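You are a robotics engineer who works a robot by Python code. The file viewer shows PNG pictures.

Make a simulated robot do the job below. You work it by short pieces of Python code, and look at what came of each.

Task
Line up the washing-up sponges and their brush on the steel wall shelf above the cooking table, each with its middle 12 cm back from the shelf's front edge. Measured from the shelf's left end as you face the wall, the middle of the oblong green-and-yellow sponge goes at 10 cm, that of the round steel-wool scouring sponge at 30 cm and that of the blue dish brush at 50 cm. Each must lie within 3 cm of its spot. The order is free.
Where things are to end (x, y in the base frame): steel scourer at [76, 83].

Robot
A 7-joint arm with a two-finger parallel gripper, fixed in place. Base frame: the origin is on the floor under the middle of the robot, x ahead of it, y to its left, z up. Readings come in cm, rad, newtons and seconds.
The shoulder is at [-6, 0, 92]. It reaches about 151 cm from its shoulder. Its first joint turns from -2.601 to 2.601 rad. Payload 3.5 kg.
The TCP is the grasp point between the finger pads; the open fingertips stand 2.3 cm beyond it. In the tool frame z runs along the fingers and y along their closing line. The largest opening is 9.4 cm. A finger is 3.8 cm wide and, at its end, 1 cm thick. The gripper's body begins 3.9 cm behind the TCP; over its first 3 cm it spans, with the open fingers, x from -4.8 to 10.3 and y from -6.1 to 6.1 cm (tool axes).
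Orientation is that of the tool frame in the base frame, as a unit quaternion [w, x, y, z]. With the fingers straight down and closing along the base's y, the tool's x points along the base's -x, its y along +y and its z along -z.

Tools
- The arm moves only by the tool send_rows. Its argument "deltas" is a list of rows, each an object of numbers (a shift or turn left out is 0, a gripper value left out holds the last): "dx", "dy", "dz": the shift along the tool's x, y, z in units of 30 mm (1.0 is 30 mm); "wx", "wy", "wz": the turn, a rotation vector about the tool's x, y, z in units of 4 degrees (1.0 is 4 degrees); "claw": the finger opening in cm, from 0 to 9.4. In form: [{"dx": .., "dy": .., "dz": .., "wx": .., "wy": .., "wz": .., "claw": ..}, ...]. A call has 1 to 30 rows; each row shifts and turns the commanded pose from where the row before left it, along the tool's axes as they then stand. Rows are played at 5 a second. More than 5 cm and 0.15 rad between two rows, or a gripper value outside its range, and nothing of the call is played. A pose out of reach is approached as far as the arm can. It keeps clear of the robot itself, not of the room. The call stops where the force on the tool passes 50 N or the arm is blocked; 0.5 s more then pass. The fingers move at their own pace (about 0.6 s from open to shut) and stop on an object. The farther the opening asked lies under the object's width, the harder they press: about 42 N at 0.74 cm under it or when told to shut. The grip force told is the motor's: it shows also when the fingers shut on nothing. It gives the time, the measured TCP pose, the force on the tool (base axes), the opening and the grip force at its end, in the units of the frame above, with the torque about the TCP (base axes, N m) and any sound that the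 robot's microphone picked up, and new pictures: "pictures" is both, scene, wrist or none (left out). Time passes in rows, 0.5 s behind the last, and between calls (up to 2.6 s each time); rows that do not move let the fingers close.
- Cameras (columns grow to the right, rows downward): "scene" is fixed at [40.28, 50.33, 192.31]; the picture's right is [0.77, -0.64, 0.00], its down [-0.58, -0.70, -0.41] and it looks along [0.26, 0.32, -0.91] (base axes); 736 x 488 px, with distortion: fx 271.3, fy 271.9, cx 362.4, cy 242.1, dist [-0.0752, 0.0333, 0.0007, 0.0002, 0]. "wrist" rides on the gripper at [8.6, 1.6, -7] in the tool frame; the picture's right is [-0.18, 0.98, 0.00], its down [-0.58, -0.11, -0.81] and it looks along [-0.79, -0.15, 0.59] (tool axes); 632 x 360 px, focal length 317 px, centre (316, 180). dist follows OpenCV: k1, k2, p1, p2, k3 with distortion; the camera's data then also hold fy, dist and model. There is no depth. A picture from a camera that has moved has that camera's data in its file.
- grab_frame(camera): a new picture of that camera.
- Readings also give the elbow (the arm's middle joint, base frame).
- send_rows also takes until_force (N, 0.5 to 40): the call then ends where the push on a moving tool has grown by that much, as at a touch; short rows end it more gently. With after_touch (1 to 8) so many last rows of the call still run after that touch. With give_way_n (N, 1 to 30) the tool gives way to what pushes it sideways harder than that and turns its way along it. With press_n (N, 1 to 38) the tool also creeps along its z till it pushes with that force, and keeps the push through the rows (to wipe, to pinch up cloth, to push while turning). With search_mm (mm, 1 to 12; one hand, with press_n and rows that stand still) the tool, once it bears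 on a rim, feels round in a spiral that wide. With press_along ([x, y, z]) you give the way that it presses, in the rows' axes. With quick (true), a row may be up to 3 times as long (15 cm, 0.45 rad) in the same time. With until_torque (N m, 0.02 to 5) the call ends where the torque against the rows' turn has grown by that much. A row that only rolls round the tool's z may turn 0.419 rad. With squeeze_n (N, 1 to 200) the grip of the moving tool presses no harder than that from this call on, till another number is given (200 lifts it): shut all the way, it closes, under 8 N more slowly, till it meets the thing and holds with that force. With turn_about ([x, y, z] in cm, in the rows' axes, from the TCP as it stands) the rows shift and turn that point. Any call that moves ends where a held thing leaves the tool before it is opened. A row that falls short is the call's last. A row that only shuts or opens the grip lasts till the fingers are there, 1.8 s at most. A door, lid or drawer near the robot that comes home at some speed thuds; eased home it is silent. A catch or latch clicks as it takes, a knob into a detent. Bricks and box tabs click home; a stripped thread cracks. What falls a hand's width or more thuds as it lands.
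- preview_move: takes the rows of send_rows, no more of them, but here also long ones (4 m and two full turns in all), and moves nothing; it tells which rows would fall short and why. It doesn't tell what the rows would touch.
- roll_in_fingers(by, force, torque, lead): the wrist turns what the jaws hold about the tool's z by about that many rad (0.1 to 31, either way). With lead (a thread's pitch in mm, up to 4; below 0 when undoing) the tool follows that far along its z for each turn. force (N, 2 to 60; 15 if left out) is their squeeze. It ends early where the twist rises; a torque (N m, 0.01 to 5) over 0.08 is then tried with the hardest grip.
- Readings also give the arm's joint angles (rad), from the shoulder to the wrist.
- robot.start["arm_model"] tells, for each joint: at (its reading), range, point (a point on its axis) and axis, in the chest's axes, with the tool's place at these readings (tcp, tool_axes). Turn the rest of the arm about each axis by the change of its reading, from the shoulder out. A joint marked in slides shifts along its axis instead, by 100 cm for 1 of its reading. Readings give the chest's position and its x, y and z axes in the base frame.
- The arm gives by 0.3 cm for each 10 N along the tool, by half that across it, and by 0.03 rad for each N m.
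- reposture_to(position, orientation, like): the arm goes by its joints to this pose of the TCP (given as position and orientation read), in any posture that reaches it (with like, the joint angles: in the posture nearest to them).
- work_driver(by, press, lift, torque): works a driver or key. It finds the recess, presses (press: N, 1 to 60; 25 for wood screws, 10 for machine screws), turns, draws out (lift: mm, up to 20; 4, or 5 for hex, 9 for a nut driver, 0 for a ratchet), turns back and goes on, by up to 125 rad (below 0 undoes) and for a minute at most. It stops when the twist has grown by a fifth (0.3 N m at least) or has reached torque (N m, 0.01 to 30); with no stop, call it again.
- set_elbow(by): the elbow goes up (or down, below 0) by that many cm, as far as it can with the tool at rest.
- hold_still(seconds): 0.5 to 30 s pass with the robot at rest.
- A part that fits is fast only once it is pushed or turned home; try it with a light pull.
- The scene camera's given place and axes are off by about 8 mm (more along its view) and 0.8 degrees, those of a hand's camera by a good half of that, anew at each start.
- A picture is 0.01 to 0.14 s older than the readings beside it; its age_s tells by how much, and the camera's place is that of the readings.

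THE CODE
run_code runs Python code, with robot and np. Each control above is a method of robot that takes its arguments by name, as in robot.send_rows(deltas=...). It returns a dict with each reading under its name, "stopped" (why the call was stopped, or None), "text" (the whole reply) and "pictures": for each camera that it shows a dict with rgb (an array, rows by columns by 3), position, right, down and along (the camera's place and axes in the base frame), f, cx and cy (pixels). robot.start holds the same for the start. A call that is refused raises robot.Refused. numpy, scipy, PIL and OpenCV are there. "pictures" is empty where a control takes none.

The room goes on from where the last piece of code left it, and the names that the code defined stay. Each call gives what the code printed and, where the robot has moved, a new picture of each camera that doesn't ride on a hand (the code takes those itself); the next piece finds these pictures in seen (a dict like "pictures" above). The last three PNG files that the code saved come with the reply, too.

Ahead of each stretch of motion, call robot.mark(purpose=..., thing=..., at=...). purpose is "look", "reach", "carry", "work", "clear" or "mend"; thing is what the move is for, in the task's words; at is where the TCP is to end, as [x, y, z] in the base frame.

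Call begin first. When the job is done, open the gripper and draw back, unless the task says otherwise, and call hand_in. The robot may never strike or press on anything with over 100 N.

Request:
begin()

```text
The code runs in /workdir/runs/start0.
clock: 0.0
position: [96.9, -12.76, 107.15]
orientation: [0.0, -0.001, 1.0, 0.0]
contact_force: [-0.5, 0.2, 1.1]
wrist_torque: [0.01, 0.01, 0.03]
opening: 9.43
grip_force: 0.1
joint angles: [0.124, 1.874, 0.244, 0.3, 0.0, -1.874, -0.124]
elbow: [87.49, -11.72, 121.34]
chest position: [-6.04, -0.02, 91.91]
chest axes: [[1.0, 0.0, 0.0001], [0.0, 1.0, 0.0], [-0.0001, 0.0, 1.0]]
at 0 s; pictures: scene
```

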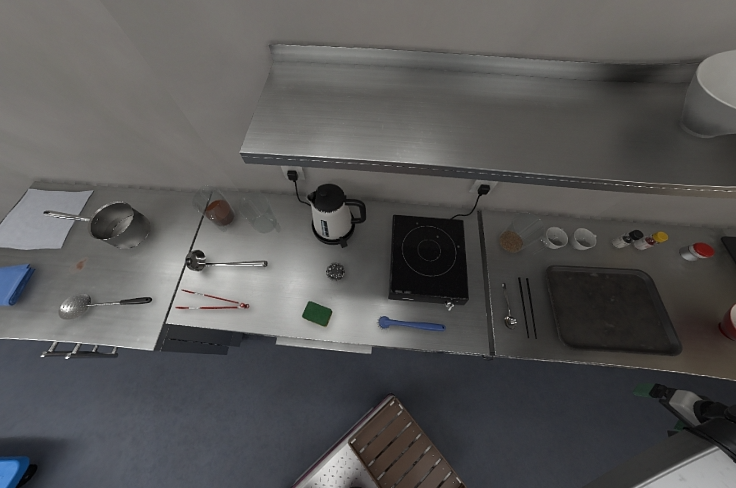

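```python
import pprint, cv2
from PIL import Image
s=robot.start
for k,v in s.items():
    if k!='pictures': print(k, ':'); pprint.pprint(v)
for k,v in s['pictures'].items():
    print(k,{a:b for a,b in v.items() if a!='rgb'})
r=robot.grab_frame(camera='wrist')
print(r['text'])
w=r['pictures']['wrist']
print({a:b for a,b in w.items() if a!='rgb'})
Image.fromarray(w['rgb']).save('w0.png')
sc=s['pictures']['scene']
Image.fromarray(sc['rgb']).resize((1472,976),Image.LANCZOS).save('s0.png')
Image.fromarray(sc['rgb']).crop((220,140,500,370)).resize((1400,1150),Image.LANCZOS).save('s0c.png')
```

```text
stopped :
None
text :
('clock: 0.0\n'
 'position: [96.9, -12.76, 107.15]\n'
 'orientation: [0.0, -0.001, 1.0, 0.0]\n'
 'contact_force: [-0.5, 0.2, 1.1]\n'
 'wrist_torque: [0.01, 0.01, 0.03]\n'
 'opening: 9.43\n'
 'grip_force: 0.1\n'
 'joint angles: [0.124, 1.874, 0.244, 0.3, 0.0, -1.874, -0.124]\n'
 'elbow: [87.49, -11.72, 121.34]\n'
 'chest position: [-6.04, -0.02, 91.91]\n'
 'chest axes: [[1.0, 0.0, 0.0001], [0.0, 1.0, 0.0], [-0.0001, 0.0, 1.0]]')
clock :
0.0
position :
[96.9, -12.76, 107.15]
orientation :
[0.0, -0.001, 1.0, 0.0]
contact_force :
[-0.5, 0.2, 1.1]
wrist_torque :
[0.01, 0.01, 0.03]
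opening :
9.43
grip_force :
0.1
joint angles :
[0.124, 1.874, 0.244, 0.3, 0.0, -1.874, -0.124]
elbow :
[87.49, -11.72, 121.34]
chest position :
[-6.04, -0.02, 91.91]
chest axes :
[[1.0, 0.0, 0.0001], [0.0, 1.0, 0.0], [-0.0001, 0.0, 1.0]]
arm_model :
{'at': [0.12392, 1.87413, 0.24504, 0.30072, 0.0, -1.87413, -0.12392],
 'axis': [[-0.0001, 0.0, -1.0],
          [-0.1236, -0.9923, 0.0],
          [0.947, -0.118, 0.2987],
          [0.947, -0.118, 0.2987],
          [0.947, -0.118, 0.2987],
          [-0.1237, -0.9923, 0.0001],
          [0.0, -0.0001, -1.0]],
 'point': [[0.01, 0.0, -12.91],
           [0.01, 0.0, 0.09],
           [62.99, -7.85, 19.96],
           [93.37, -11.63, 29.54],
           [93.37, -11.63, 29.54],
           [102.84, -12.81, 32.52],
           [102.84, -12.81, 26.02]],
 'range': [[-2.56563, 2.56563],
           [0.66323, 2.40855],
           [0.0, 0.40143],
           [0.0, 0.40143],
           [-2.86234, 2.86234],
           [-2.00713, 2.00713],
           [-3.00197, 3.00197]],
 'slides': [False, False, True, True, False, False, False],
 'tcp': [102.84, -12.81, 15.32],
 'tool_axes': [[-1.0, 0.0, 0.0], [0.0, 1.0, -0.0001], [0.0, -0.0001, -1.0]]}
scene {'position': array([ 40.28,  50.33, 192.31]), 'right': array([ 0.7687, -0.6396,  0.    ]), 'down': array([-0.5828, -0.7004, -0.412 ]), 'along': array([ 0.2635,  0.3167, -0.9112]), 'f': 271.3, 'cx': 362.4, 'cy': 242.1, 'fy': 271.9, 'dist': array([-0.0752,  0.0333,  0.0007,  0.0002,  0.    ]), 'model': 'radial', 'age_s': 0.09}
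wrist {'position': array([ 88.34, -11.15, 114.04]), 'right': array([1.838e-01, 9.829e-01, 3.000e-04]), 'down': array([ 0.5804, -0.1089,  0.807 ]), 'along': array([ 0.7933, -0.1482, -0.5905]), 'f': 317.0, 'cx': 316.0, 'cy': 180.0, 'age_s': 0.095}
taken
{'position': array([ 88.34, -11.15, 114.04]), 'right': array([1.838e-01, 9.829e-01, 3.000e-04]), 'down': array([ 0.5804, -0.1089,  0.807 ]), 'along': array([ 0.7933, -0.1482, -0.5905]), 'f': 317.0, 'cx': 316.0, 'cy': 180.0, 'age_s': 0.095}
at 0 s; pictures: w0.png, s0.png, s0c.png
```

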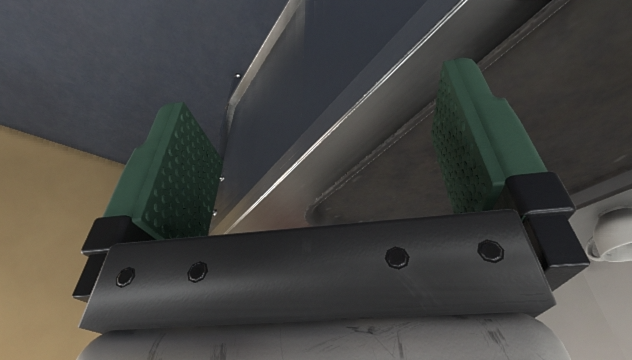

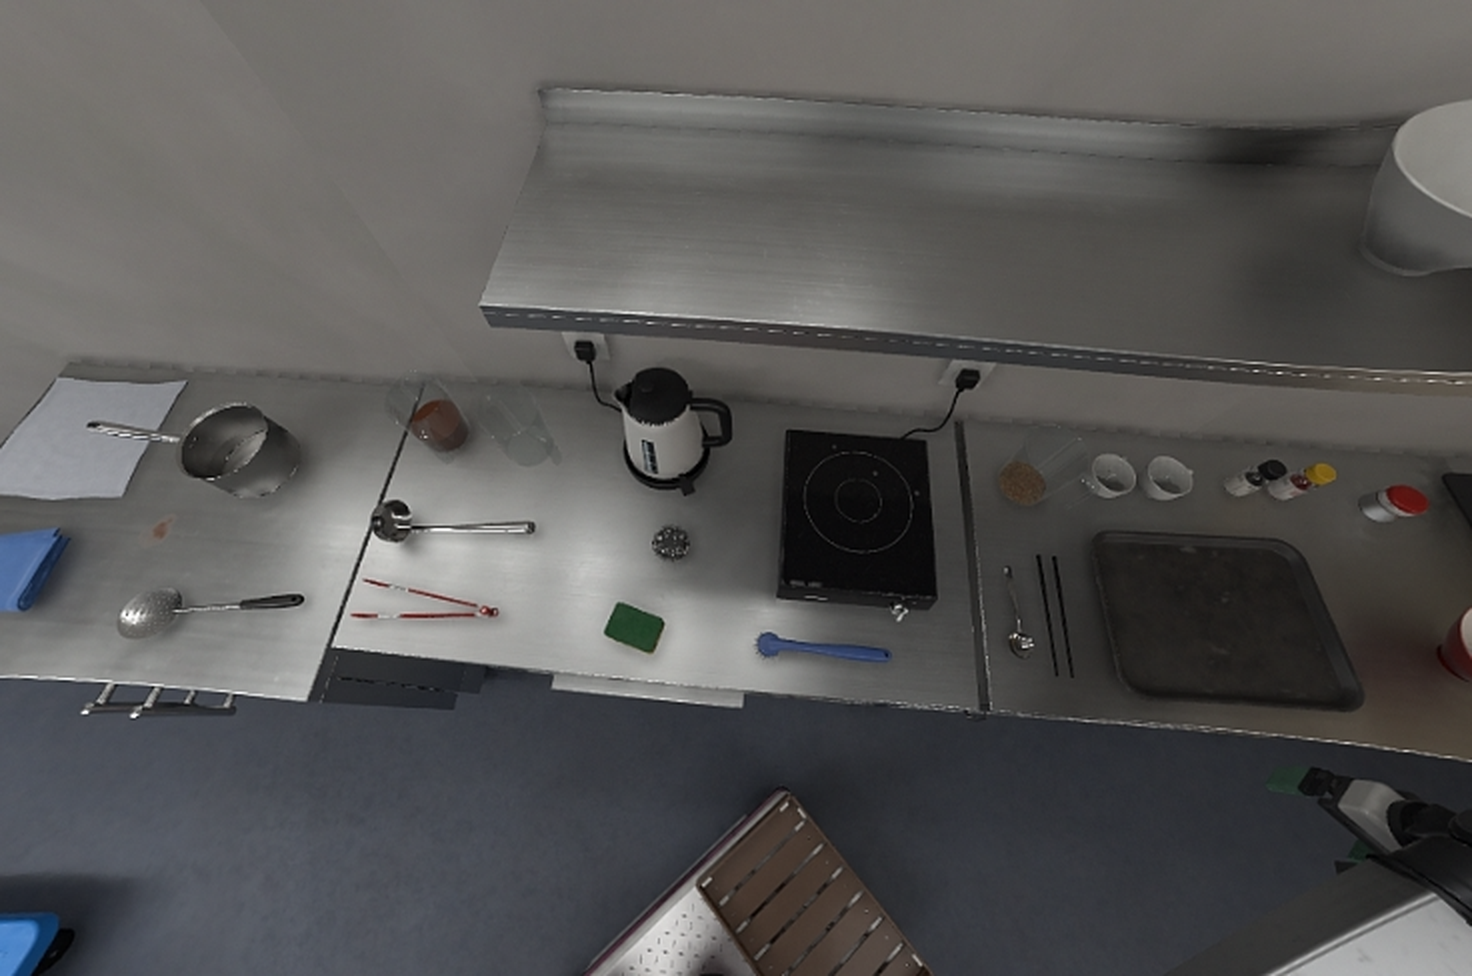

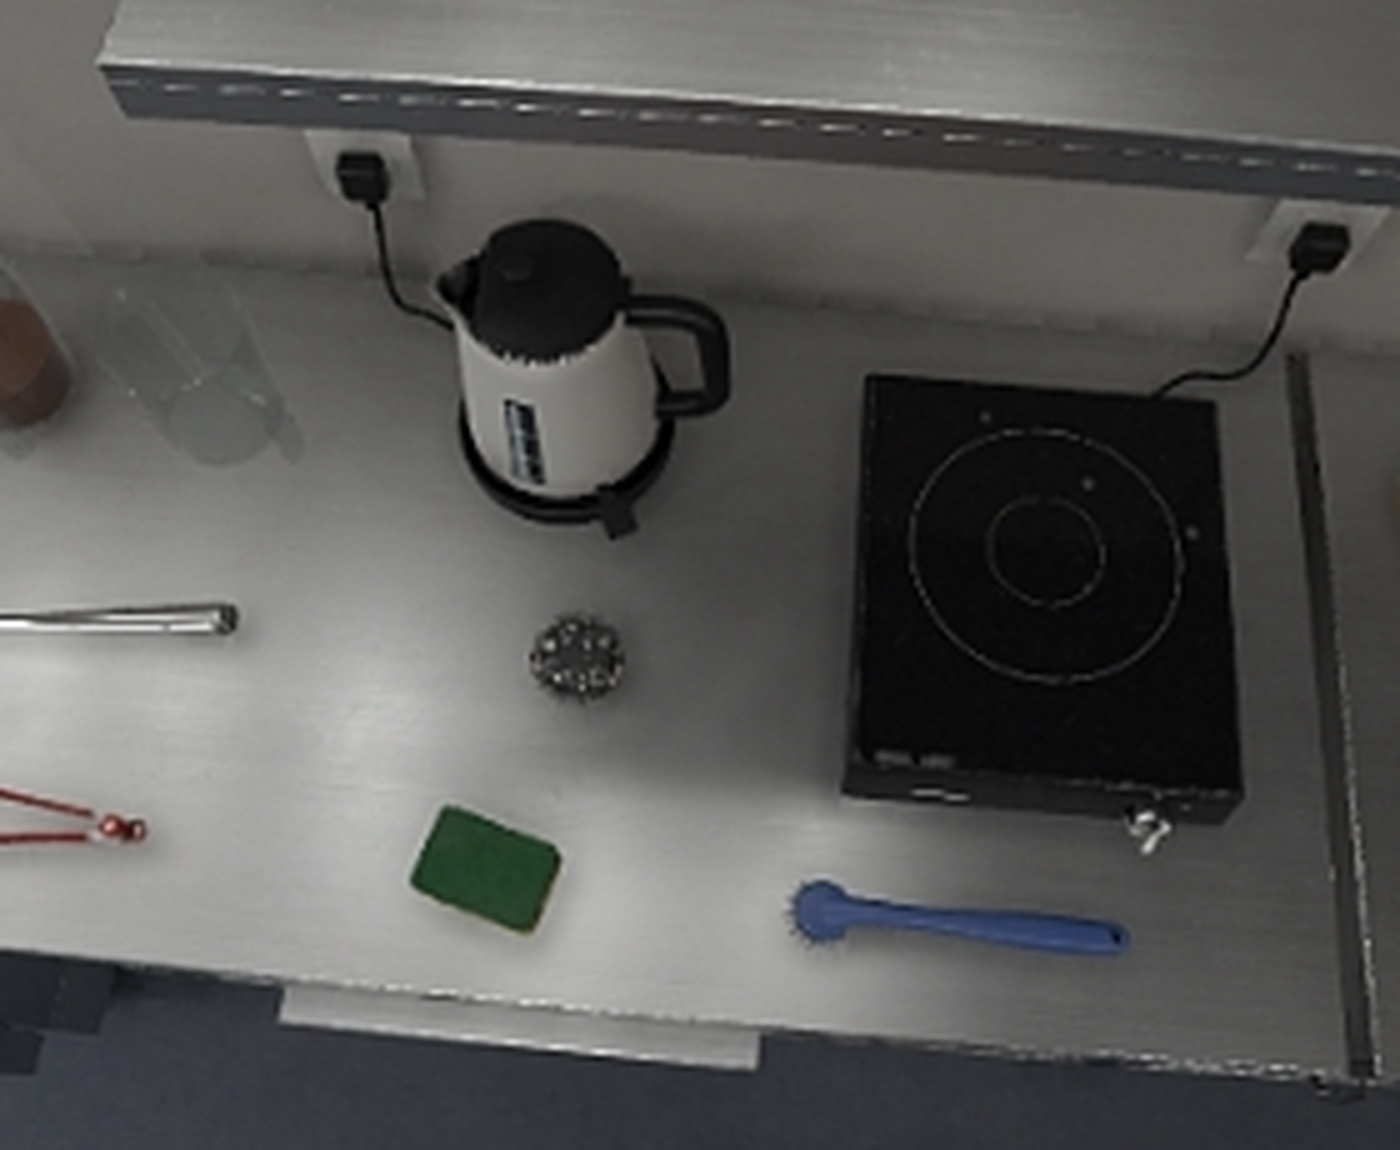

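```python
def ray(cam,u,v):
    if 'dist' in cam and cam.get('dist') is not None:
        K=np.array([[cam['f'],0,cam['cx']],[0,cam.get('fy',cam['f']),cam['cy']],[0,0,1]])
        p=cv2.undistortPointsIter(np.array([[[u,v]]],float),K,np.array(cam['dist']),None,None,(3,100,1e-10))[0,0]
    else:
        p=[(u-cam['cx'])/cam['f'],(v-cam['cy'])/cam['f']]
    d=cam['right']*p[0]+cam['down']*p[1]+cam['along']
    return d/np.linalg.norm(d)
def onz(cam,u,v,z):
    d=ray(cam,u,v); t=(z-cam['position'][2])/d[2]; return cam['position']+t*d
def proj(cam,P):
    P=np.atleast_2d(np.array(P,float))-cam['position']
    X=np.stack([P@cam['right'],P@cam['down'],P@cam['along']],1)
    K=np.array([[cam['f'],0,cam['cx']],[0,cam.get('fy',cam['f']),cam['cy']],[0,0,1]])
    d=np.array(cam['dist']) if cam.get('dist') is not None else np.zeros(5)
    return cv2.projectPoints(X,np.zeros(3),np.zeros(3),K,d)[0][:,0]
def crop(cam,box,k,name,gain=1.0):
    a=np.clip(cam['rgb'].astype(float)*gain,0,255).astype(np.uint8)
    im=Image.fromarray(a).crop(box).resize(((box[2]-box[0])*k,(box[3]-box[1])*k),Image.BICUBIC)
    im.save(name); return im
np.set_printoptions(precision=2,suppress=True)
for z in (135,140,145,150,155):
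    A=onz(sc,240,152.3,z);B=onz(sc,500,169.5,z);C=onz(sc,730,186,z);D=onz(sc,273,62,z)
    e=(B-A)/np.linalg.norm(B-A); n=np.array([-e[1],e[0],0])
    print(z,A,B,C,D,'e',e,'depth',(D-A)@n,(D-A)@e,'scourer',A+30*e+12*n)
for z in (80,85,90):
    print(z,'edge',onz(sc,166,323,z),onz(sc,490,355,z),'back',onz(sc,210,189,z),onz(sc,478,210,z))
    print('  sponge',onz(sc,317,313.5,z+3),'scourer',onz(sc,335.3,271,z+2),'brush',onz(sc,378,322,z+3),onz(sc,445.5,327,z+2))
ims=[robot.grab_frame(camera='scene')['pictures']['scene']['rgb'].astype(float) for i in range(6)]
scm=dict(sc); scm['rgb']=np.mean(ims,0).astype(np.uint8)
crop(scm,(290,250,460,350),8,'a.png',1.3)
crop(scm,(220,30,340,190),8,'b.png',1.3)
crop(scm,(560,330,736,488),7,'c.png',1.8)
```

```text
135 [ 48.14 113.3  135.  ] [ 99.23  62.99 135.  ] [141.07  21.21 135.  ] [ 76.84 142.9  135.  ] e [ 0.71 -0.7   0.  ] depth 41.22979565827111 -0.3154786906620789 scourer [ 77.93 100.8  135.  ]
140 [ 47.45 107.81 140.  ] [ 94.08  61.89 140.  ] [132.27  23.75 140.  ] [ 73.65 134.82 140.  ] e [ 0.71 -0.7   0.  ] depth 37.632710013682775 -0.28795481257255373 scourer [ 77.25  95.31 140.  ]
145 [ 46.77 102.32 145.  ] [ 88.94  60.78 145.  ] [123.48  26.29 145.  ] [ 70.46 126.75 145.  ] e [ 0.71 -0.7   0.  ] depth 34.0356243690945 -0.26043093448303745 scourer [ 76.56  89.82 145.  ]
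150 [ 46.08  96.82 150.  ] [ 83.8   59.68 150.  ] [114.69  28.83 150.  ] [ 67.27 118.67 150.  ] e [ 0.71 -0.7   0.  ] depth 30.438538724506206 -0.23290705639352408 scourer [ 75.88  84.32 150.  ]
155 [ 45.39  91.33 155.  ] [ 78.65  58.57 155.  ] [105.89  31.37 155.  ] [ 64.08 110.6  155.  ] e [ 0.71 -0.7   0.  ] depth 26.8414530799179 -0.20538317830399386 scourer [ 75.19  78.83 155.  ]
80 edge [-13.02 113.19  80.  ] [80.2  20.39 80.  ] back [ 31.85 162.16  80.  ] [127.    66.53  80.  ]
  sponge [38.13 75.98 83.  ] scourer [54.67 85.69 82.  ] brush [54.64 58.02 83.  ] [73.93 39.4  82.  ]
85 edge [-10.65 110.39  85.  ] [78.42 21.73 85.  ] back [ 32.23 157.18  85.  ] [123.14  65.81  85.  ]
  sponge [38.23 74.8  88.  ] scourer [54.02 84.09 87.  ] brush [53.98 57.67 88.  ] [72.41 39.89 87.  ]
90 edge [ -8.27 107.59  90.  ] [76.64 23.06 90.  ] back [ 32.6 152.2  90. ] [119.28  65.09  90.  ]
  sponge [38.33 73.63 93.  ] scourer [53.36 82.48 92.  ] brush [53.32 57.32 93.  ] [70.88 40.39 92.  ]
at 0 s; pictures: a.png, b.png, c.png
```

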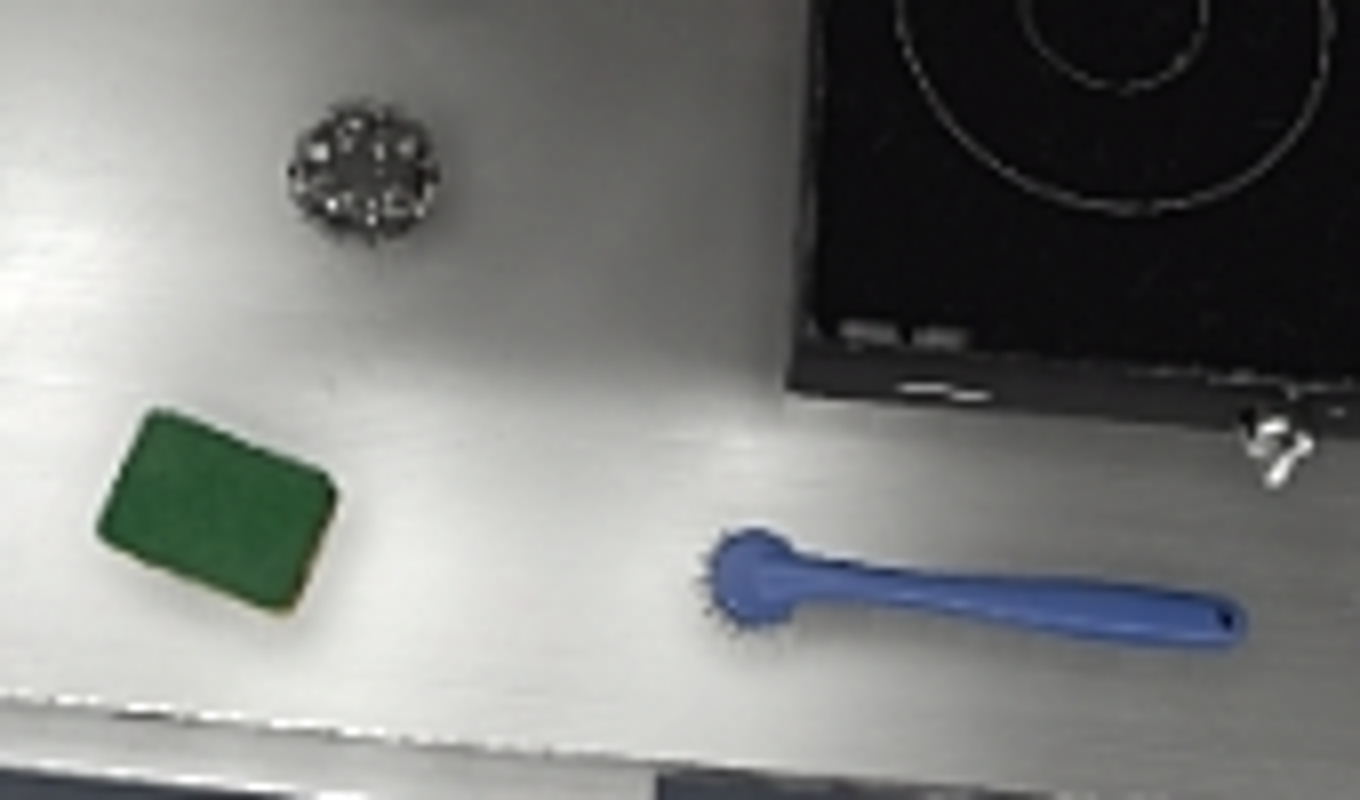

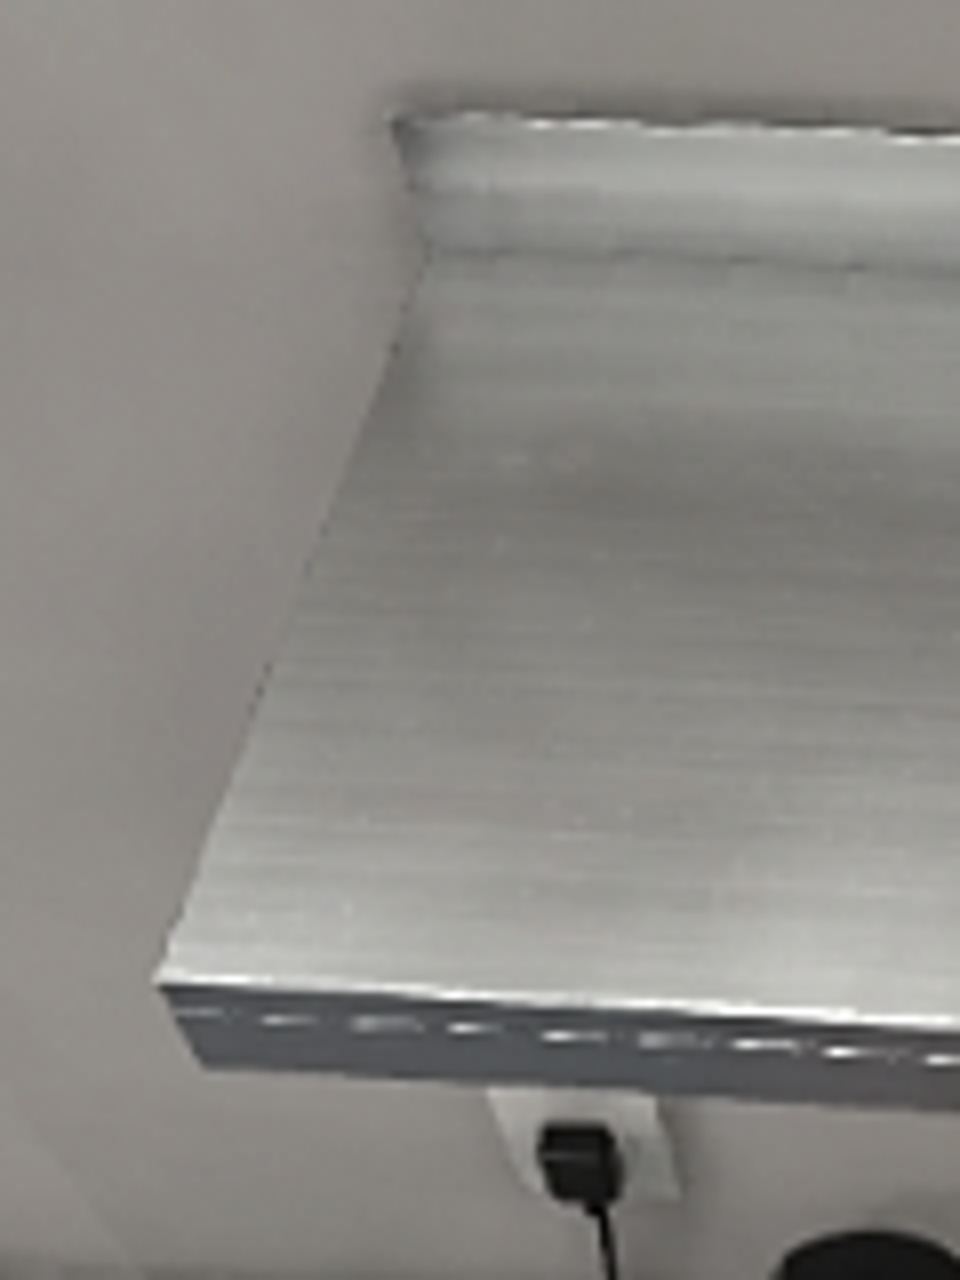

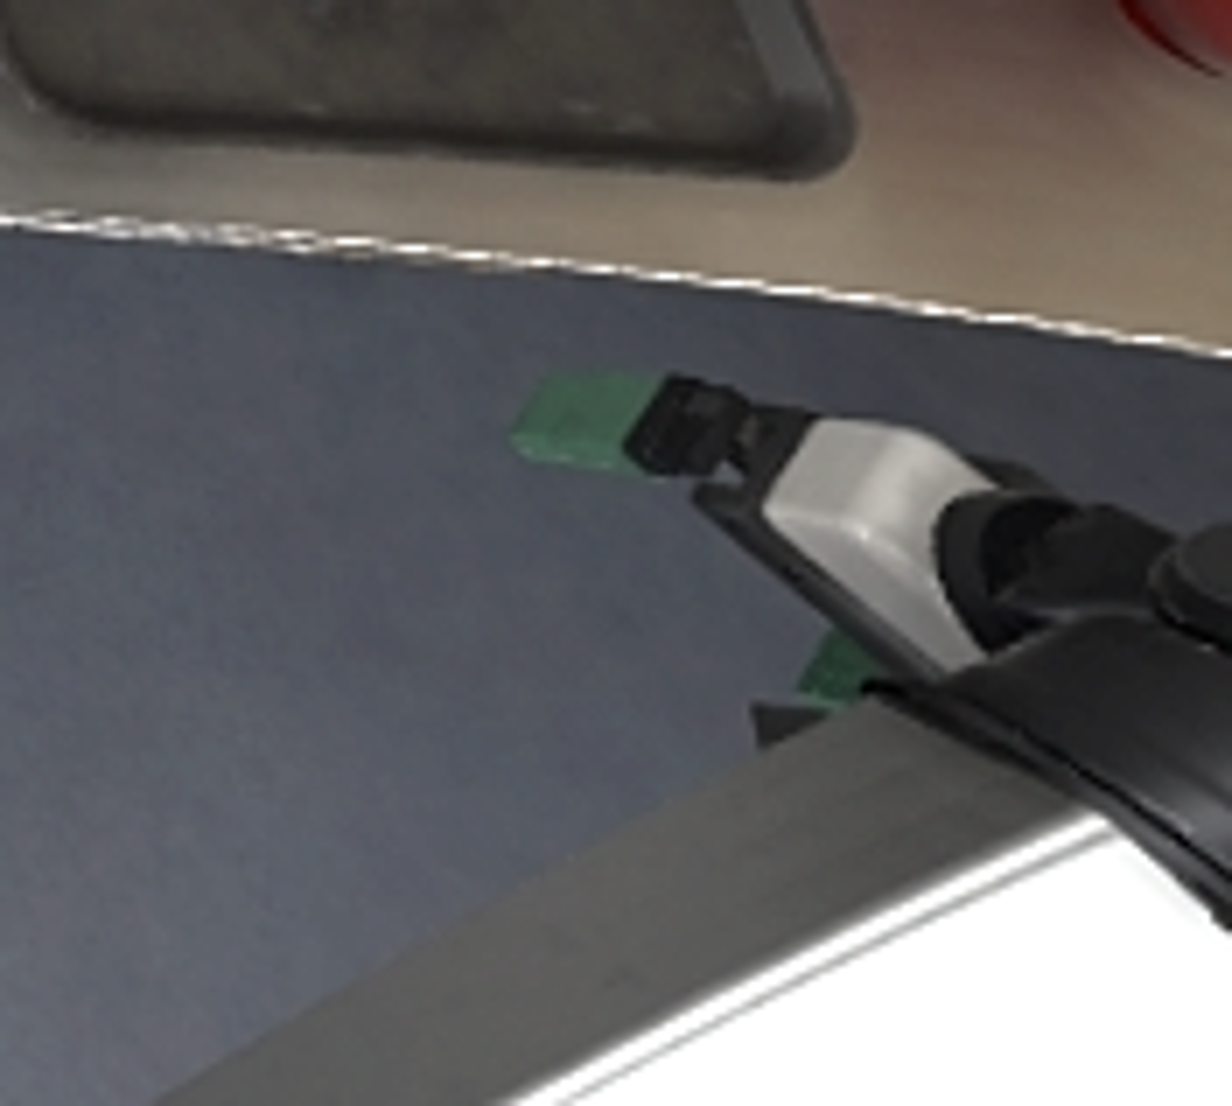

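```python
from scipy.spatial.transform import Rotation as Rot, Slerp, RotationSpline
from scipy.optimize import least_squares
from scipy.interpolate import CubicSpline, PchipInterpolator
am=s['arm_model']; CH=np.array(s['chest position'])
def fk(q):
    R=np.eye(3); t=np.zeros(3)
    for i in range(7):
        ax=np.array(am['axis'][i]); ax=ax/np.linalg.norm(ax); p=np.array(am['point'][i]); d=q[i]-am['at'][i]
        if am['slides'][i]: Ri=np.eye(3); ti=ax*d*100
        else: Ri=Rot.from_rotvec(ax*d).as_matrix(); ti=p-Ri@p
        t=R@ti+t; R=R@Ri
    return R@np.array(am['tcp'])+t+CH, R@np.array(am['tool_axes']).T
def ik(P,R,q0):
    def ex(x): return np.array([x[0],x[1],x[2],x[2],x[3],x[4],x[5]])
    def f(x):
        p,r=fk(ex(x)); return np.r_[p-P,30*Rot.from_matrix(r@R.T).as_rotvec()]
    x0=[q0[0],q0[1],(q0[2]+q0[3])/2,q0[4],q0[5],q0[6]]
    return ex(least_squares(f,x0).x)
def ori(az,lean,up=True):
    a=np.array([np.cos(np.radians(az)),np.sin(np.radians(az)),0]); th=np.radians(lean); Z=np.array([0,0,1.])
    z=np.sin(th)*a-np.cos(th)*Z; x=np.cos(th)*a+np.sin(th)*Z
    if not up: x=-x
    return np.stack([x,np.cross(z,x),z],1)
def pose(r):
    q=r['orientation']; return np.array(r['position'],float), Rot.from_quat([q[1],q[2],q[3],q[0]]).as_matrix()
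E=np.array([0.712,-0.702,0]);E/=np.linalg.norm(E);N=np.array([-E[1],E[0],0])
def sn(P): return np.array([P@E,P@N,P[2]])
def A8(x,y): return (290+x/8-0.5,250+y/8-0.5)
for nm,p,z in [('hobFL',A8(788,390),90),('knob',A8(1275,485),94),('head',A8(755,578),94),('headtip',A8(710,574),94),('neck',A8(900,588),93),('mid',A8(978,598),92.5),('end',A8(1248,622),91.5),
   ('sp1',A8(152,402),93),('sp2',A8(345,478),93),('sp3',A8(288,618),93),('sp4',A8(92,535),93),('scL',A8(290,175),92),('scR',A8(440,175),92),('scT',A8(365,102),92),('scB',A8(365,243),92),('kettlefront',(333,244),90),('kettleswitch',(344,247),92)]:
    P=onz(sc,*p,z); print(nm,P,sn(P))
q0=np.array(am['at'])
print(np.array(am['range']).T)
for nm,P,R,qq in [('brush pick',[62,49,93.3],ori(-44,42),[-.7,1.7,.2,.2,0,-1.7,-1.5]),('brush place',[90.2,69,154.3],ori(3,42),[-.7,2.1,.4,.4,0,-1.4,-2.4]),('brush over',[90.2,69,157.3],ori(3,42),[-.7,2.1,.4,.4,0,-1.4,-2.4]),
   ('sc pick',[53.4,82.5,93.3],ori(25,38),[-.9,1.7,.2,.2,0,-1.2,-2.5]),('sc place',[76,83,154.3],ori(25,38),[-.7,2.1,.4,.4,0,-1.4,-2.4]),
   ('sc pick d',[53.4,82.5,93.3],ori(54,32,False),[-.9,1.7,.2,.2,0,-1.2,0]),('sc place d',[76,83,154.3],ori(45,32,False),[-.7,2.1,.4,.4,0,-1.4,0]),
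   ('sp pick',[38.3,73.6,93.3],ori(118,34,False),[-.9,1.7,.2,.2,0,-1.2,-1]),('sp place',[61.8,97,154.3],ori(45,34,False),[-.9,2.1,.4,.4,0,-1.4,0])]:
    print(nm,np.round(ik(np.array(P,float),R,qq),3).tolist())
```

```text
hobFL [62.41 61.73 90.  ] [ 1.1  87.77 90.  ]
knob [75.51 43.88 94.  ] [22.96 84.26 94.  ]
head [54.84 55.98 94.  ] [-0.25 78.37 94.  ]
headtip [53.43 57.38 94.  ] [-2.24 78.38 94.  ]
neck [59.66 51.55 93.  ] [ 6.29 78.59 93.  ]
mid [62.13 48.98 92.5 ] [ 9.85 78.5  92.5 ]
end [70.97 40.28 91.5 ] [22.26 78.51 91.5 ]
sp1 [38.85 79.67 93.  ] [-28.28  84.01  93.  ]
sp2 [43.62 71.25 93.  ] [-18.96  81.36  93.  ]
sp3 [37.92 67.96 93.  ] [-20.71  75.01  93.  ]
sp4 [33.24 76.48 93.  ] [-30.02  77.8   93.  ]
scL [50.42 84.73 92.  ] [-23.59  95.73  92.  ]
scR [56.02 80.09 92.  ] [-16.34  96.36  92.  ]
scT [55.5  85.39 92.  ] [-20.43  99.77  92.  ]
scB [51.15 79.71 92.  ] [-19.54  92.67  92.  ]
kettlefront [59.98 92.99 90.  ] [-22.58 108.34  90.  ]
kettleswitch [62.21 88.27 92.  ] [-17.68 106.54  92.  ]
[[-2.57  0.66  0.    0.   -2.86 -2.01 -3.  ]
 [ 2.57  2.41  0.4   0.4   2.86  2.01  3.  ]]
brush pick [-0.762, 1.74, 0.149, 0.149, -0.737, -1.669, -1.714]
brush place [-0.679, 2.174, 0.391, 0.391, -0.404, -1.546, -2.637]
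brush over [-0.679, 2.193, 0.4, 0.4, -0.403, -1.563, -2.645]
sc pick [-1.003, 1.73, 0.199, 0.199, -0.366, -1.172, -2.529]
sc place [-0.826, 2.188, 0.385, 0.385, -0.236, -1.563, -2.827]
sc pick d [-0.947, 1.741, 0.2, 0.2, -0.003, -1.182, 0.005]
sc place d [-0.792, 2.191, 0.391, 0.391, -0.003, -1.633, 0.005]
sp pick [-0.927, 1.76, 0.144, 0.144, 0.533, -1.493, -1.102]
sp place [-0.976, 2.183, 0.396, 0.396, -0.106, -1.598, 0.156]
at 0 s; pictures: none, as the robot has not moved
```

```python
P0,R0=pose(s)
WC={k:R0.T@w[k] for k in('right','down','along')}; WC['position']=R0.T@(w['position']-P0)
print(WC)
def wcam(P,R):
    c={k:R@WC[k] for k in('right','down','along')}; c['position']=P+R@WC['position']; c.update(f=317.,cx=316.,cy=180.); return c
def path(wps,v=4.0,wv=0.12,ramp=3,n=None):
    """smooth path through waypoints [(P,R)], eased at both ends"""
    Ps=np.array([p for p,_ in wps],float); Rs=Rot.from_matrix([r for _,r in wps])
    d=[max(np.linalg.norm(Ps[i+1]-Ps[i])/v,(Rs[i].inv()*Rs[i+1]).magnitude()/wv,1e-3) for i in range(len(wps)-1)]
    t=np.r_[0,np.cumsum(d)]
    fp=PchipInterpolator(t,Ps); fr=Slerp(t,Rs)
    tt=np.linspace(0,t[-1],600); pp=fp(tt); rr=fr(tt)
    ds=np.maximum(np.linalg.norm(np.diff(pp,axis=0),axis=1)/v,(rr[:-1].inv()*rr[1:]).magnitude()/wv)+1e-9
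    S=np.r_[0,np.cumsum(ds)]
    def prof(n):
        i=np.arange(n); return np.minimum(1,np.minimum((i+1)/(ramp+0.),(n-i)/(ramp+0.)))
    if n is None:
        n=1
        while prof(n).sum()<S[-1]: n+=1
    u=np.cumsum(prof(n)); u=u/u[-1]*S[-1]
    ts=np.clip(np.interp(u,S,tt),0,t[-1])
    return [(fp(x),fr(x).as_matrix()) for x in ts]
def rows_of(P,R,pts,claw=None):
    out=[]
    for i,(p,r) in enumerate(pts):
        d=R.T@(p-P)/3; wv=np.degrees(Rot.from_matrix(R.T@r).as_rotvec())/4
        row=dict(dx=d[0],dy=d[1],dz=d[2],wx=wv[0],wy=wv[1],wz=wv[2]); row={k:float(x) for k,x in row.items()}
        if claw is not None and i in claw: row['claw']=claw[i]
        out.append(row); P,R=p,r
    return out
def check(pts,q):
    rg=np.array(am['range']); Q=[]
    for p,r in pts: q=ik(p,r,q); Q.append(q)
    Q=np.array(Q); print('n',len(pts),'qmin',np.round(Q.min(0),3).tolist(),'qmax',np.round(Q.max(0),3).tolist(),'ok',bool((Q>=rg[:,0]).all() and (Q<=rg[:,1]).all())); return Q
pts_=[[53.4,57.4,94],[54.8,56,90],[62.1,49,92.5],[71,40.3,91.5],[38.3,73.6,93],[53.4,82.5,92],[62.4,61.7,90]]
outs=[]
for P,az,l in [([66,36,108],-75,0),([64,38,108],-85,2),([62,40,108],-90,4),([68,30,109],-75,0)]:
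    c=wcam(np.array(P,float),ori(az,l)); im=w['rgb'].copy()
    for u in proj(c,pts_): cv2.circle(im,(int(u[0]),int(u[1])),5,(255,0,0),-1)
    outs.append(im)
Image.fromarray(np.vstack([np.hstack(outs[:2]),np.hstack(outs[2:])])).save('a.png')
```

```text
{'right': array([-0.19,  0.98, -0.  ]), 'down': array([-0.58, -0.11, -0.81]), 'along': array([-0.79, -0.15,  0.59]), 'position': array([ 8.56,  1.63, -6.89])}
at 0 s; pictures: a.png
```

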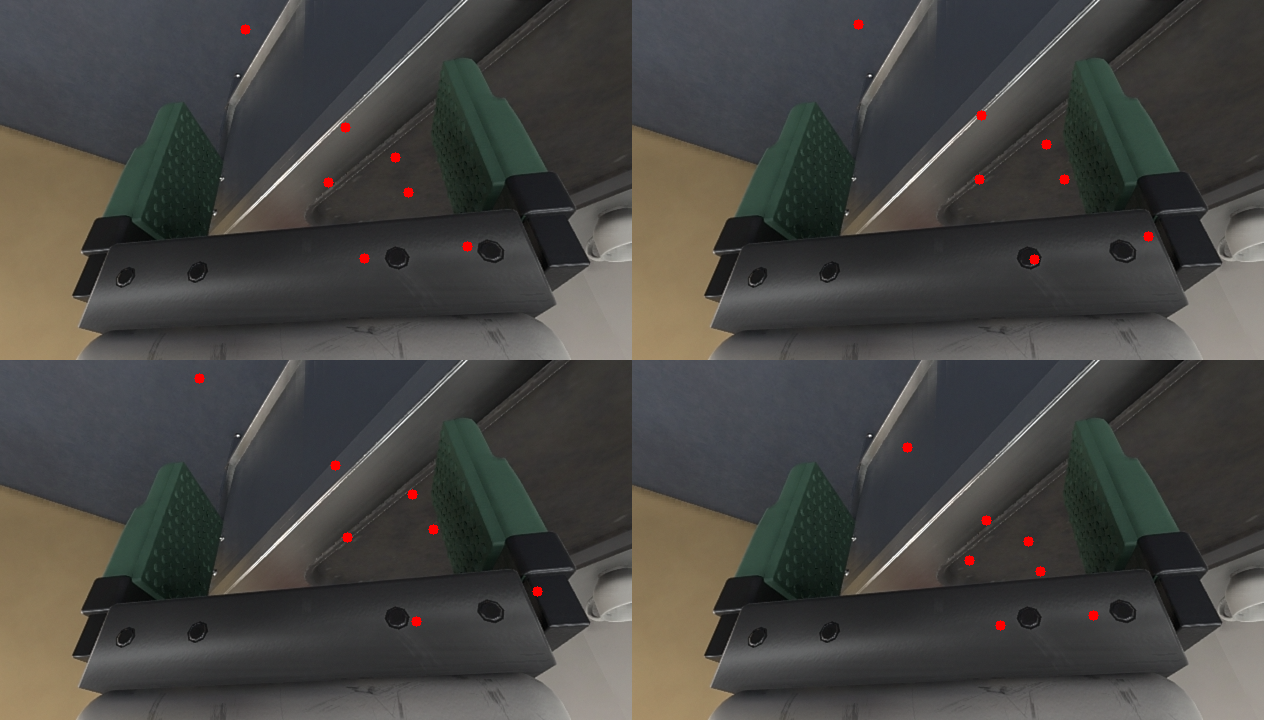

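```python
cur=s; LOG=[]
def go(wps,claw=None,v=4.0,wv=0.12,ramp=3,n=None,dry=False,**kw):
    global cur
    P,R=pose(cur)
    pts=path([(P,R)]+[(np.array(p,float),r) for p,r in wps],v,wv,ramp,n)
    check(pts,cur['joint angles'])
    rows=rows_of(P,R,pts,claw)
    if dry:
        print(robot.preview_move(deltas=rows)['text']); return pts
    cur=robot.send_rows(deltas=rows,pictures='both',**kw); LOG.append(cur); print(cur['text']); return cur
pts=go([([64.5,37,107],ori(-85,0))],dry=True)
robot.mark(purpose='reach',thing='blue dish brush',at=[60.5,50.7,93.5])
go([([64.5,37,107],ori(-85,0))])
w1=cur['pictures']['wrist']; s1=cur['pictures']['scene']
crop(w1,(0,0,632,360),2,'a.png')
crop(s1,(360,290,560,450),6,'b.png',1.6)
```

```text
n 17 qmin [-0.483, 1.875, 0.16, 0.16, 0.0, -1.955, -1.175] qmax [0.113, 1.955, 0.269, 0.269, 0.0, -1.875, -0.152] ok True
would fall short: row 3, 4, 5, 6, 7, 8, 9 (row 3: the arm would meet the robot's body; short by 2.4 cm and 0.07 rad; another posture of the arm reaches the last pose)
n 17 qmin [-0.483, 1.875, 0.16, 0.16, 0.0, -1.955, -1.175] qmax [0.113, 1.955, 0.269, 0.269, 0.0, -1.875, -0.152] ok True
clock: 1.1
position: [93.74, -8.23, 107.11]
orientation: [0.001, -0.077, 0.997, 0.0]
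contact_force: [-0.6, 0.6, -0.1]
wrist_torque: [0.02, 0.0, -0.01]
opening: 9.43
grip_force: 0.0
joint angles: [0.082, 1.885, 0.229, 0.283, -0.002, -1.883, -0.236]
elbow: [84.19, -7.29, 121.26]
out of reach, approached as far as the arm can: row 3 (row 3: the arm would meet the robot's body; short by 2.3 cm and 0.07 rad)
joints allow a turn about the tool's z of: [3.142, -2.618]
chest position: [-6.04, -0.02, 91.91]
chest axes: [[1.0, 0.0, 0.0001], [0.0, 1.0, -0.0001], [-0.0001, 0.0001, 1.0]]
at 1 s; pictures: scene, a.png, b.png
```

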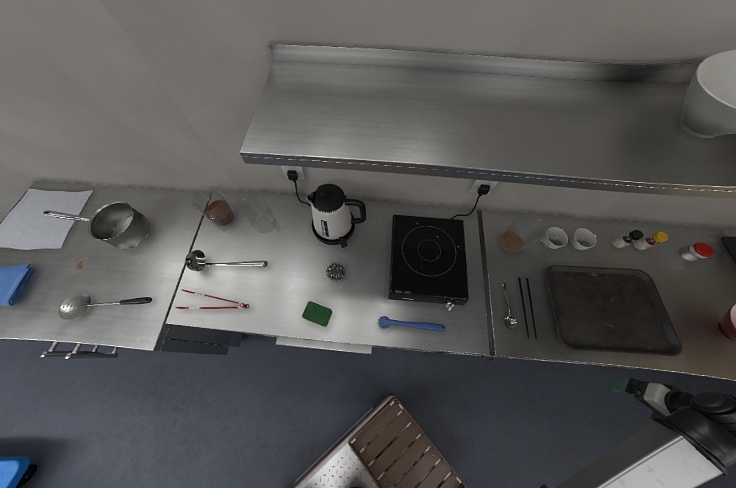

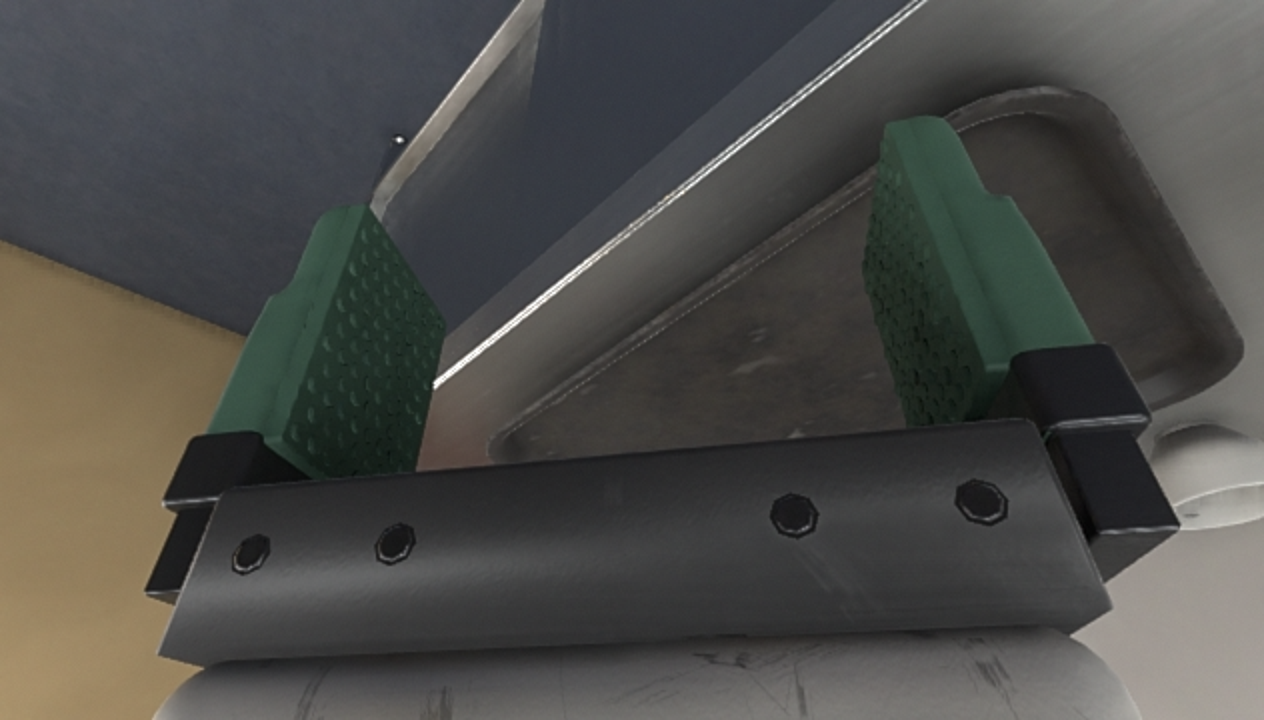

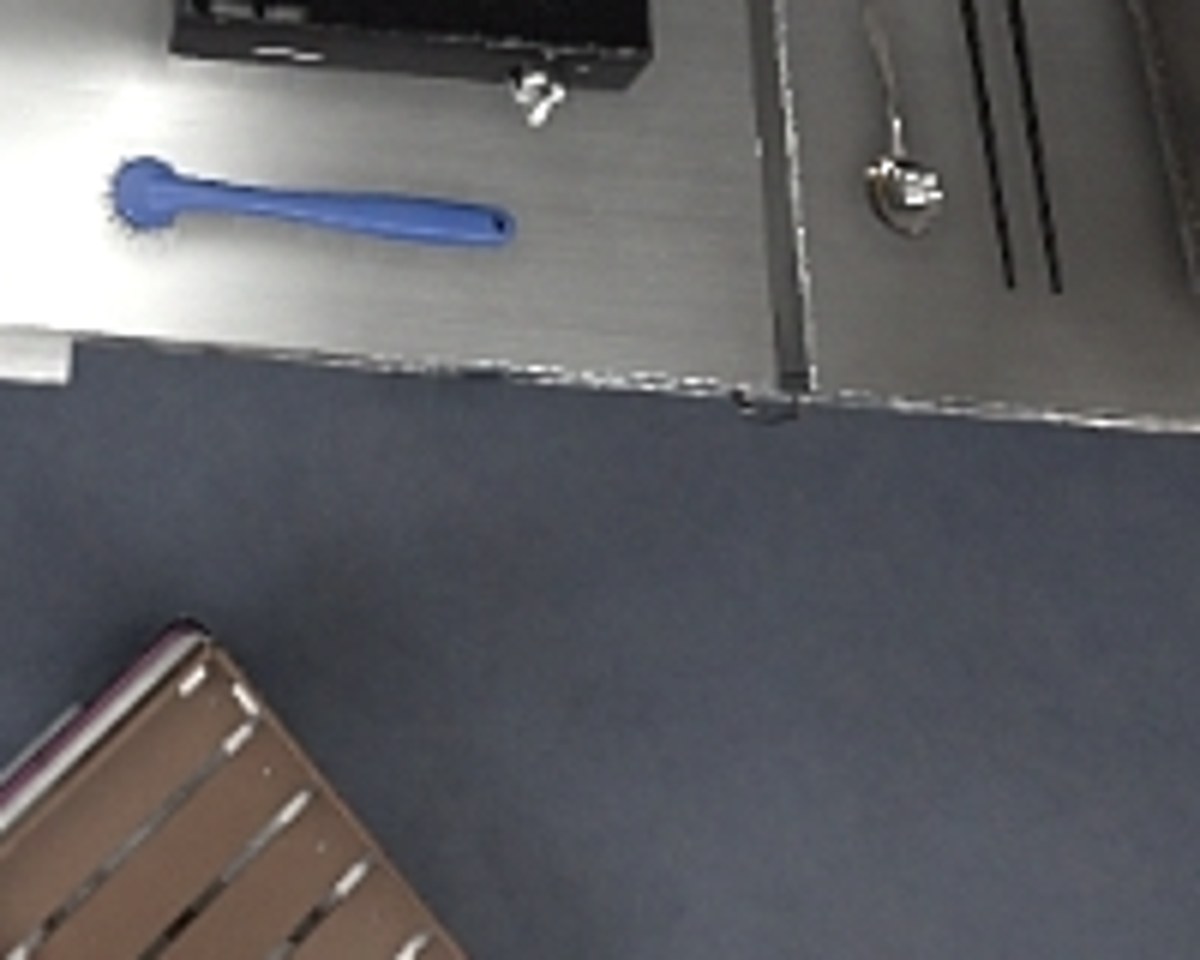

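```python
def leanto(R,az,deg):
    a=np.array([np.cos(np.radians(az)),np.sin(np.radians(az)),0])
    return Rot.from_rotvec(np.cross([0,0,-1.],a)*np.radians(deg)).as_matrix()@R
for l in (4,7,10):
    pts=go([([64.5,37,106.5],leanto(ori(-85,0),5,l))],dry=True)
    print(proj(wcam(*pts[-1]),pts_).round().tolist())
```

```text
n 16 qmin [-0.489, 1.885, 0.153, 0.153, -0.029, -1.895, -1.179] qmax [0.072, 1.954, 0.252, 0.252, -0.001, -1.882, -0.262] ok True
would fall short: row 1, 2, 3, 4 (row 1: the arm would meet the robot's body; short by 1.2 cm and 0.035 rad; another posture of the arm reaches the last pose)
[[448.0, 192.0], [431.0, 155.0], [366.0, 127.0], [246.0, 34.0], [530.0, 249.0], [412.0, 263.0], [361.0, 184.0]]
n 16 qmin [-0.494, 1.885, 0.149, 0.149, -0.05, -1.881, -1.18] qmax [0.072, 1.957, 0.252, 0.252, -0.001, -1.844, -0.262] ok True
would fall short: row 1 (row 1: the arm would meet the robot's body; short by 0.8 cm and 0.017 rad; another posture of the arm reaches the last pose)
[[455.0, 196.0], [440.0, 157.0], [374.0, 127.0], [257.0, 30.0], [538.0, 257.0], [416.0, 265.0], [367.0, 184.0]]
n 16 qmin [-0.498, 1.885, 0.145, 0.145, -0.071, -1.88, -1.181] qmax [0.071, 1.959, 0.252, 0.252, -0.002, -1.798, -0.262] ok True
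every row is in reach
[[462.0, 200.0], [449.0, 160.0], [383.0, 127.0], [268.0, 27.0], [546.0, 266.0], [421.0, 267.0], [374.0, 184.0]]
at 1 s; pictures: scene
```

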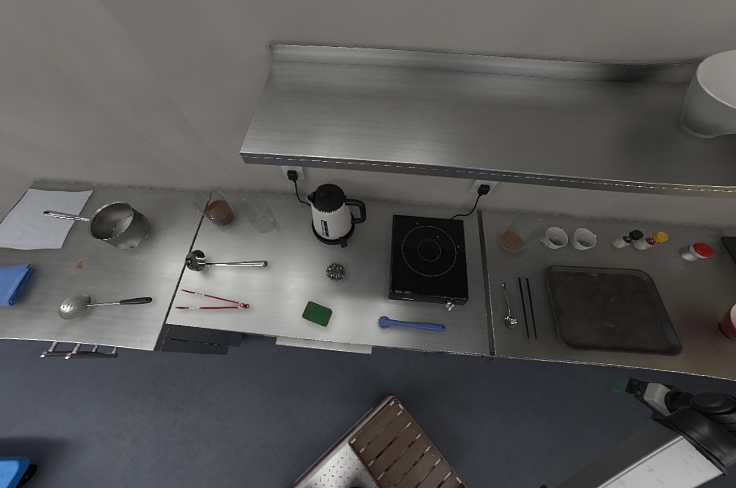

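```python
def go(wps,claw=None,v=4.0,wv=0.12,ramp=3,n=None,dry=False,pre=[],post=[],**kw):
    global cur
    P,R=pose(cur)
    pts=path([(P,R)]+[(np.array(p,float),r) for p,r in wps],v,wv,ramp,n)
    check(pts,cur['joint angles'])
    rows=list(pre)+rows_of(P,R,pts,claw)+list(post)
    t=robot.preview_move(deltas=rows)['text']
    if dry or 'every row is in reach' not in t:
        print('NOT MOVED:',t); return pts
    cur=robot.send_rows(deltas=rows,pictures='both',**kw); LOG.append(cur); print(cur['text']); return cur
def snap(cam,k=4):
    fr=[robot.grab_frame(camera=cam)['pictures'][cam] for i in range(k)]
    c=dict(fr[-1]); c['rgb']=np.mean([f['rgb'].astype(float) for f in fr],0).round().astype(np.uint8); return c
T=(np.array([64.5,37,106.5]),leanto(ori(-74,0),15,10))
print(proj(wcam(*T),pts_).round().tolist())
robot.mark(purpose='reach',thing='blue dish brush',at=[60.5,50.7,93.5])
go([T])
w1=snap('wrist'); s1=snap('scene'); c1=cur
crop(w1,(0,0,632,360),2,'a.png')
crop(s1,(360,290,560,450),6,'b.png',1.6)
```

```text
[[418.0, 206.0], [410.0, 167.0], [356.0, 128.0], [258.0, 10.0], [478.0, 270.0], [368.0, 264.0], [337.0, 182.0]]
n 17 qmin [-0.492, 1.885, 0.145, 0.145, -0.041, -1.88, -1.37] qmax [0.072, 1.96, 0.252, 0.252, -0.002, -1.789, -0.265] ok True
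clock: 5.5
position: [64.56, 36.94, 106.65]
orientation: [-0.067, 0.795, -0.6, 0.054]
contact_force: [1.9, -0.1, -0.8]
wrist_torque: [0.02, 0.0, -0.03]
opening: 9.43
grip_force: 0.0
joint angles: [-0.49, 1.962, 0.122, 0.169, -0.042, -1.796, -1.372]
elbow: [53.74, 31.86, 119.86]
joints allow a turn about the tool's z of: [4.363, -1.571]
chest position: [-6.04, 0.1, 91.86]
chest axes: [[1.0, 0.0001, 0.0003], [-0.0001, 1.0, -0.0008], [-0.0003, 0.0008, 1.0]]
at 6 s; pictures: scene, a.png, b.png
```

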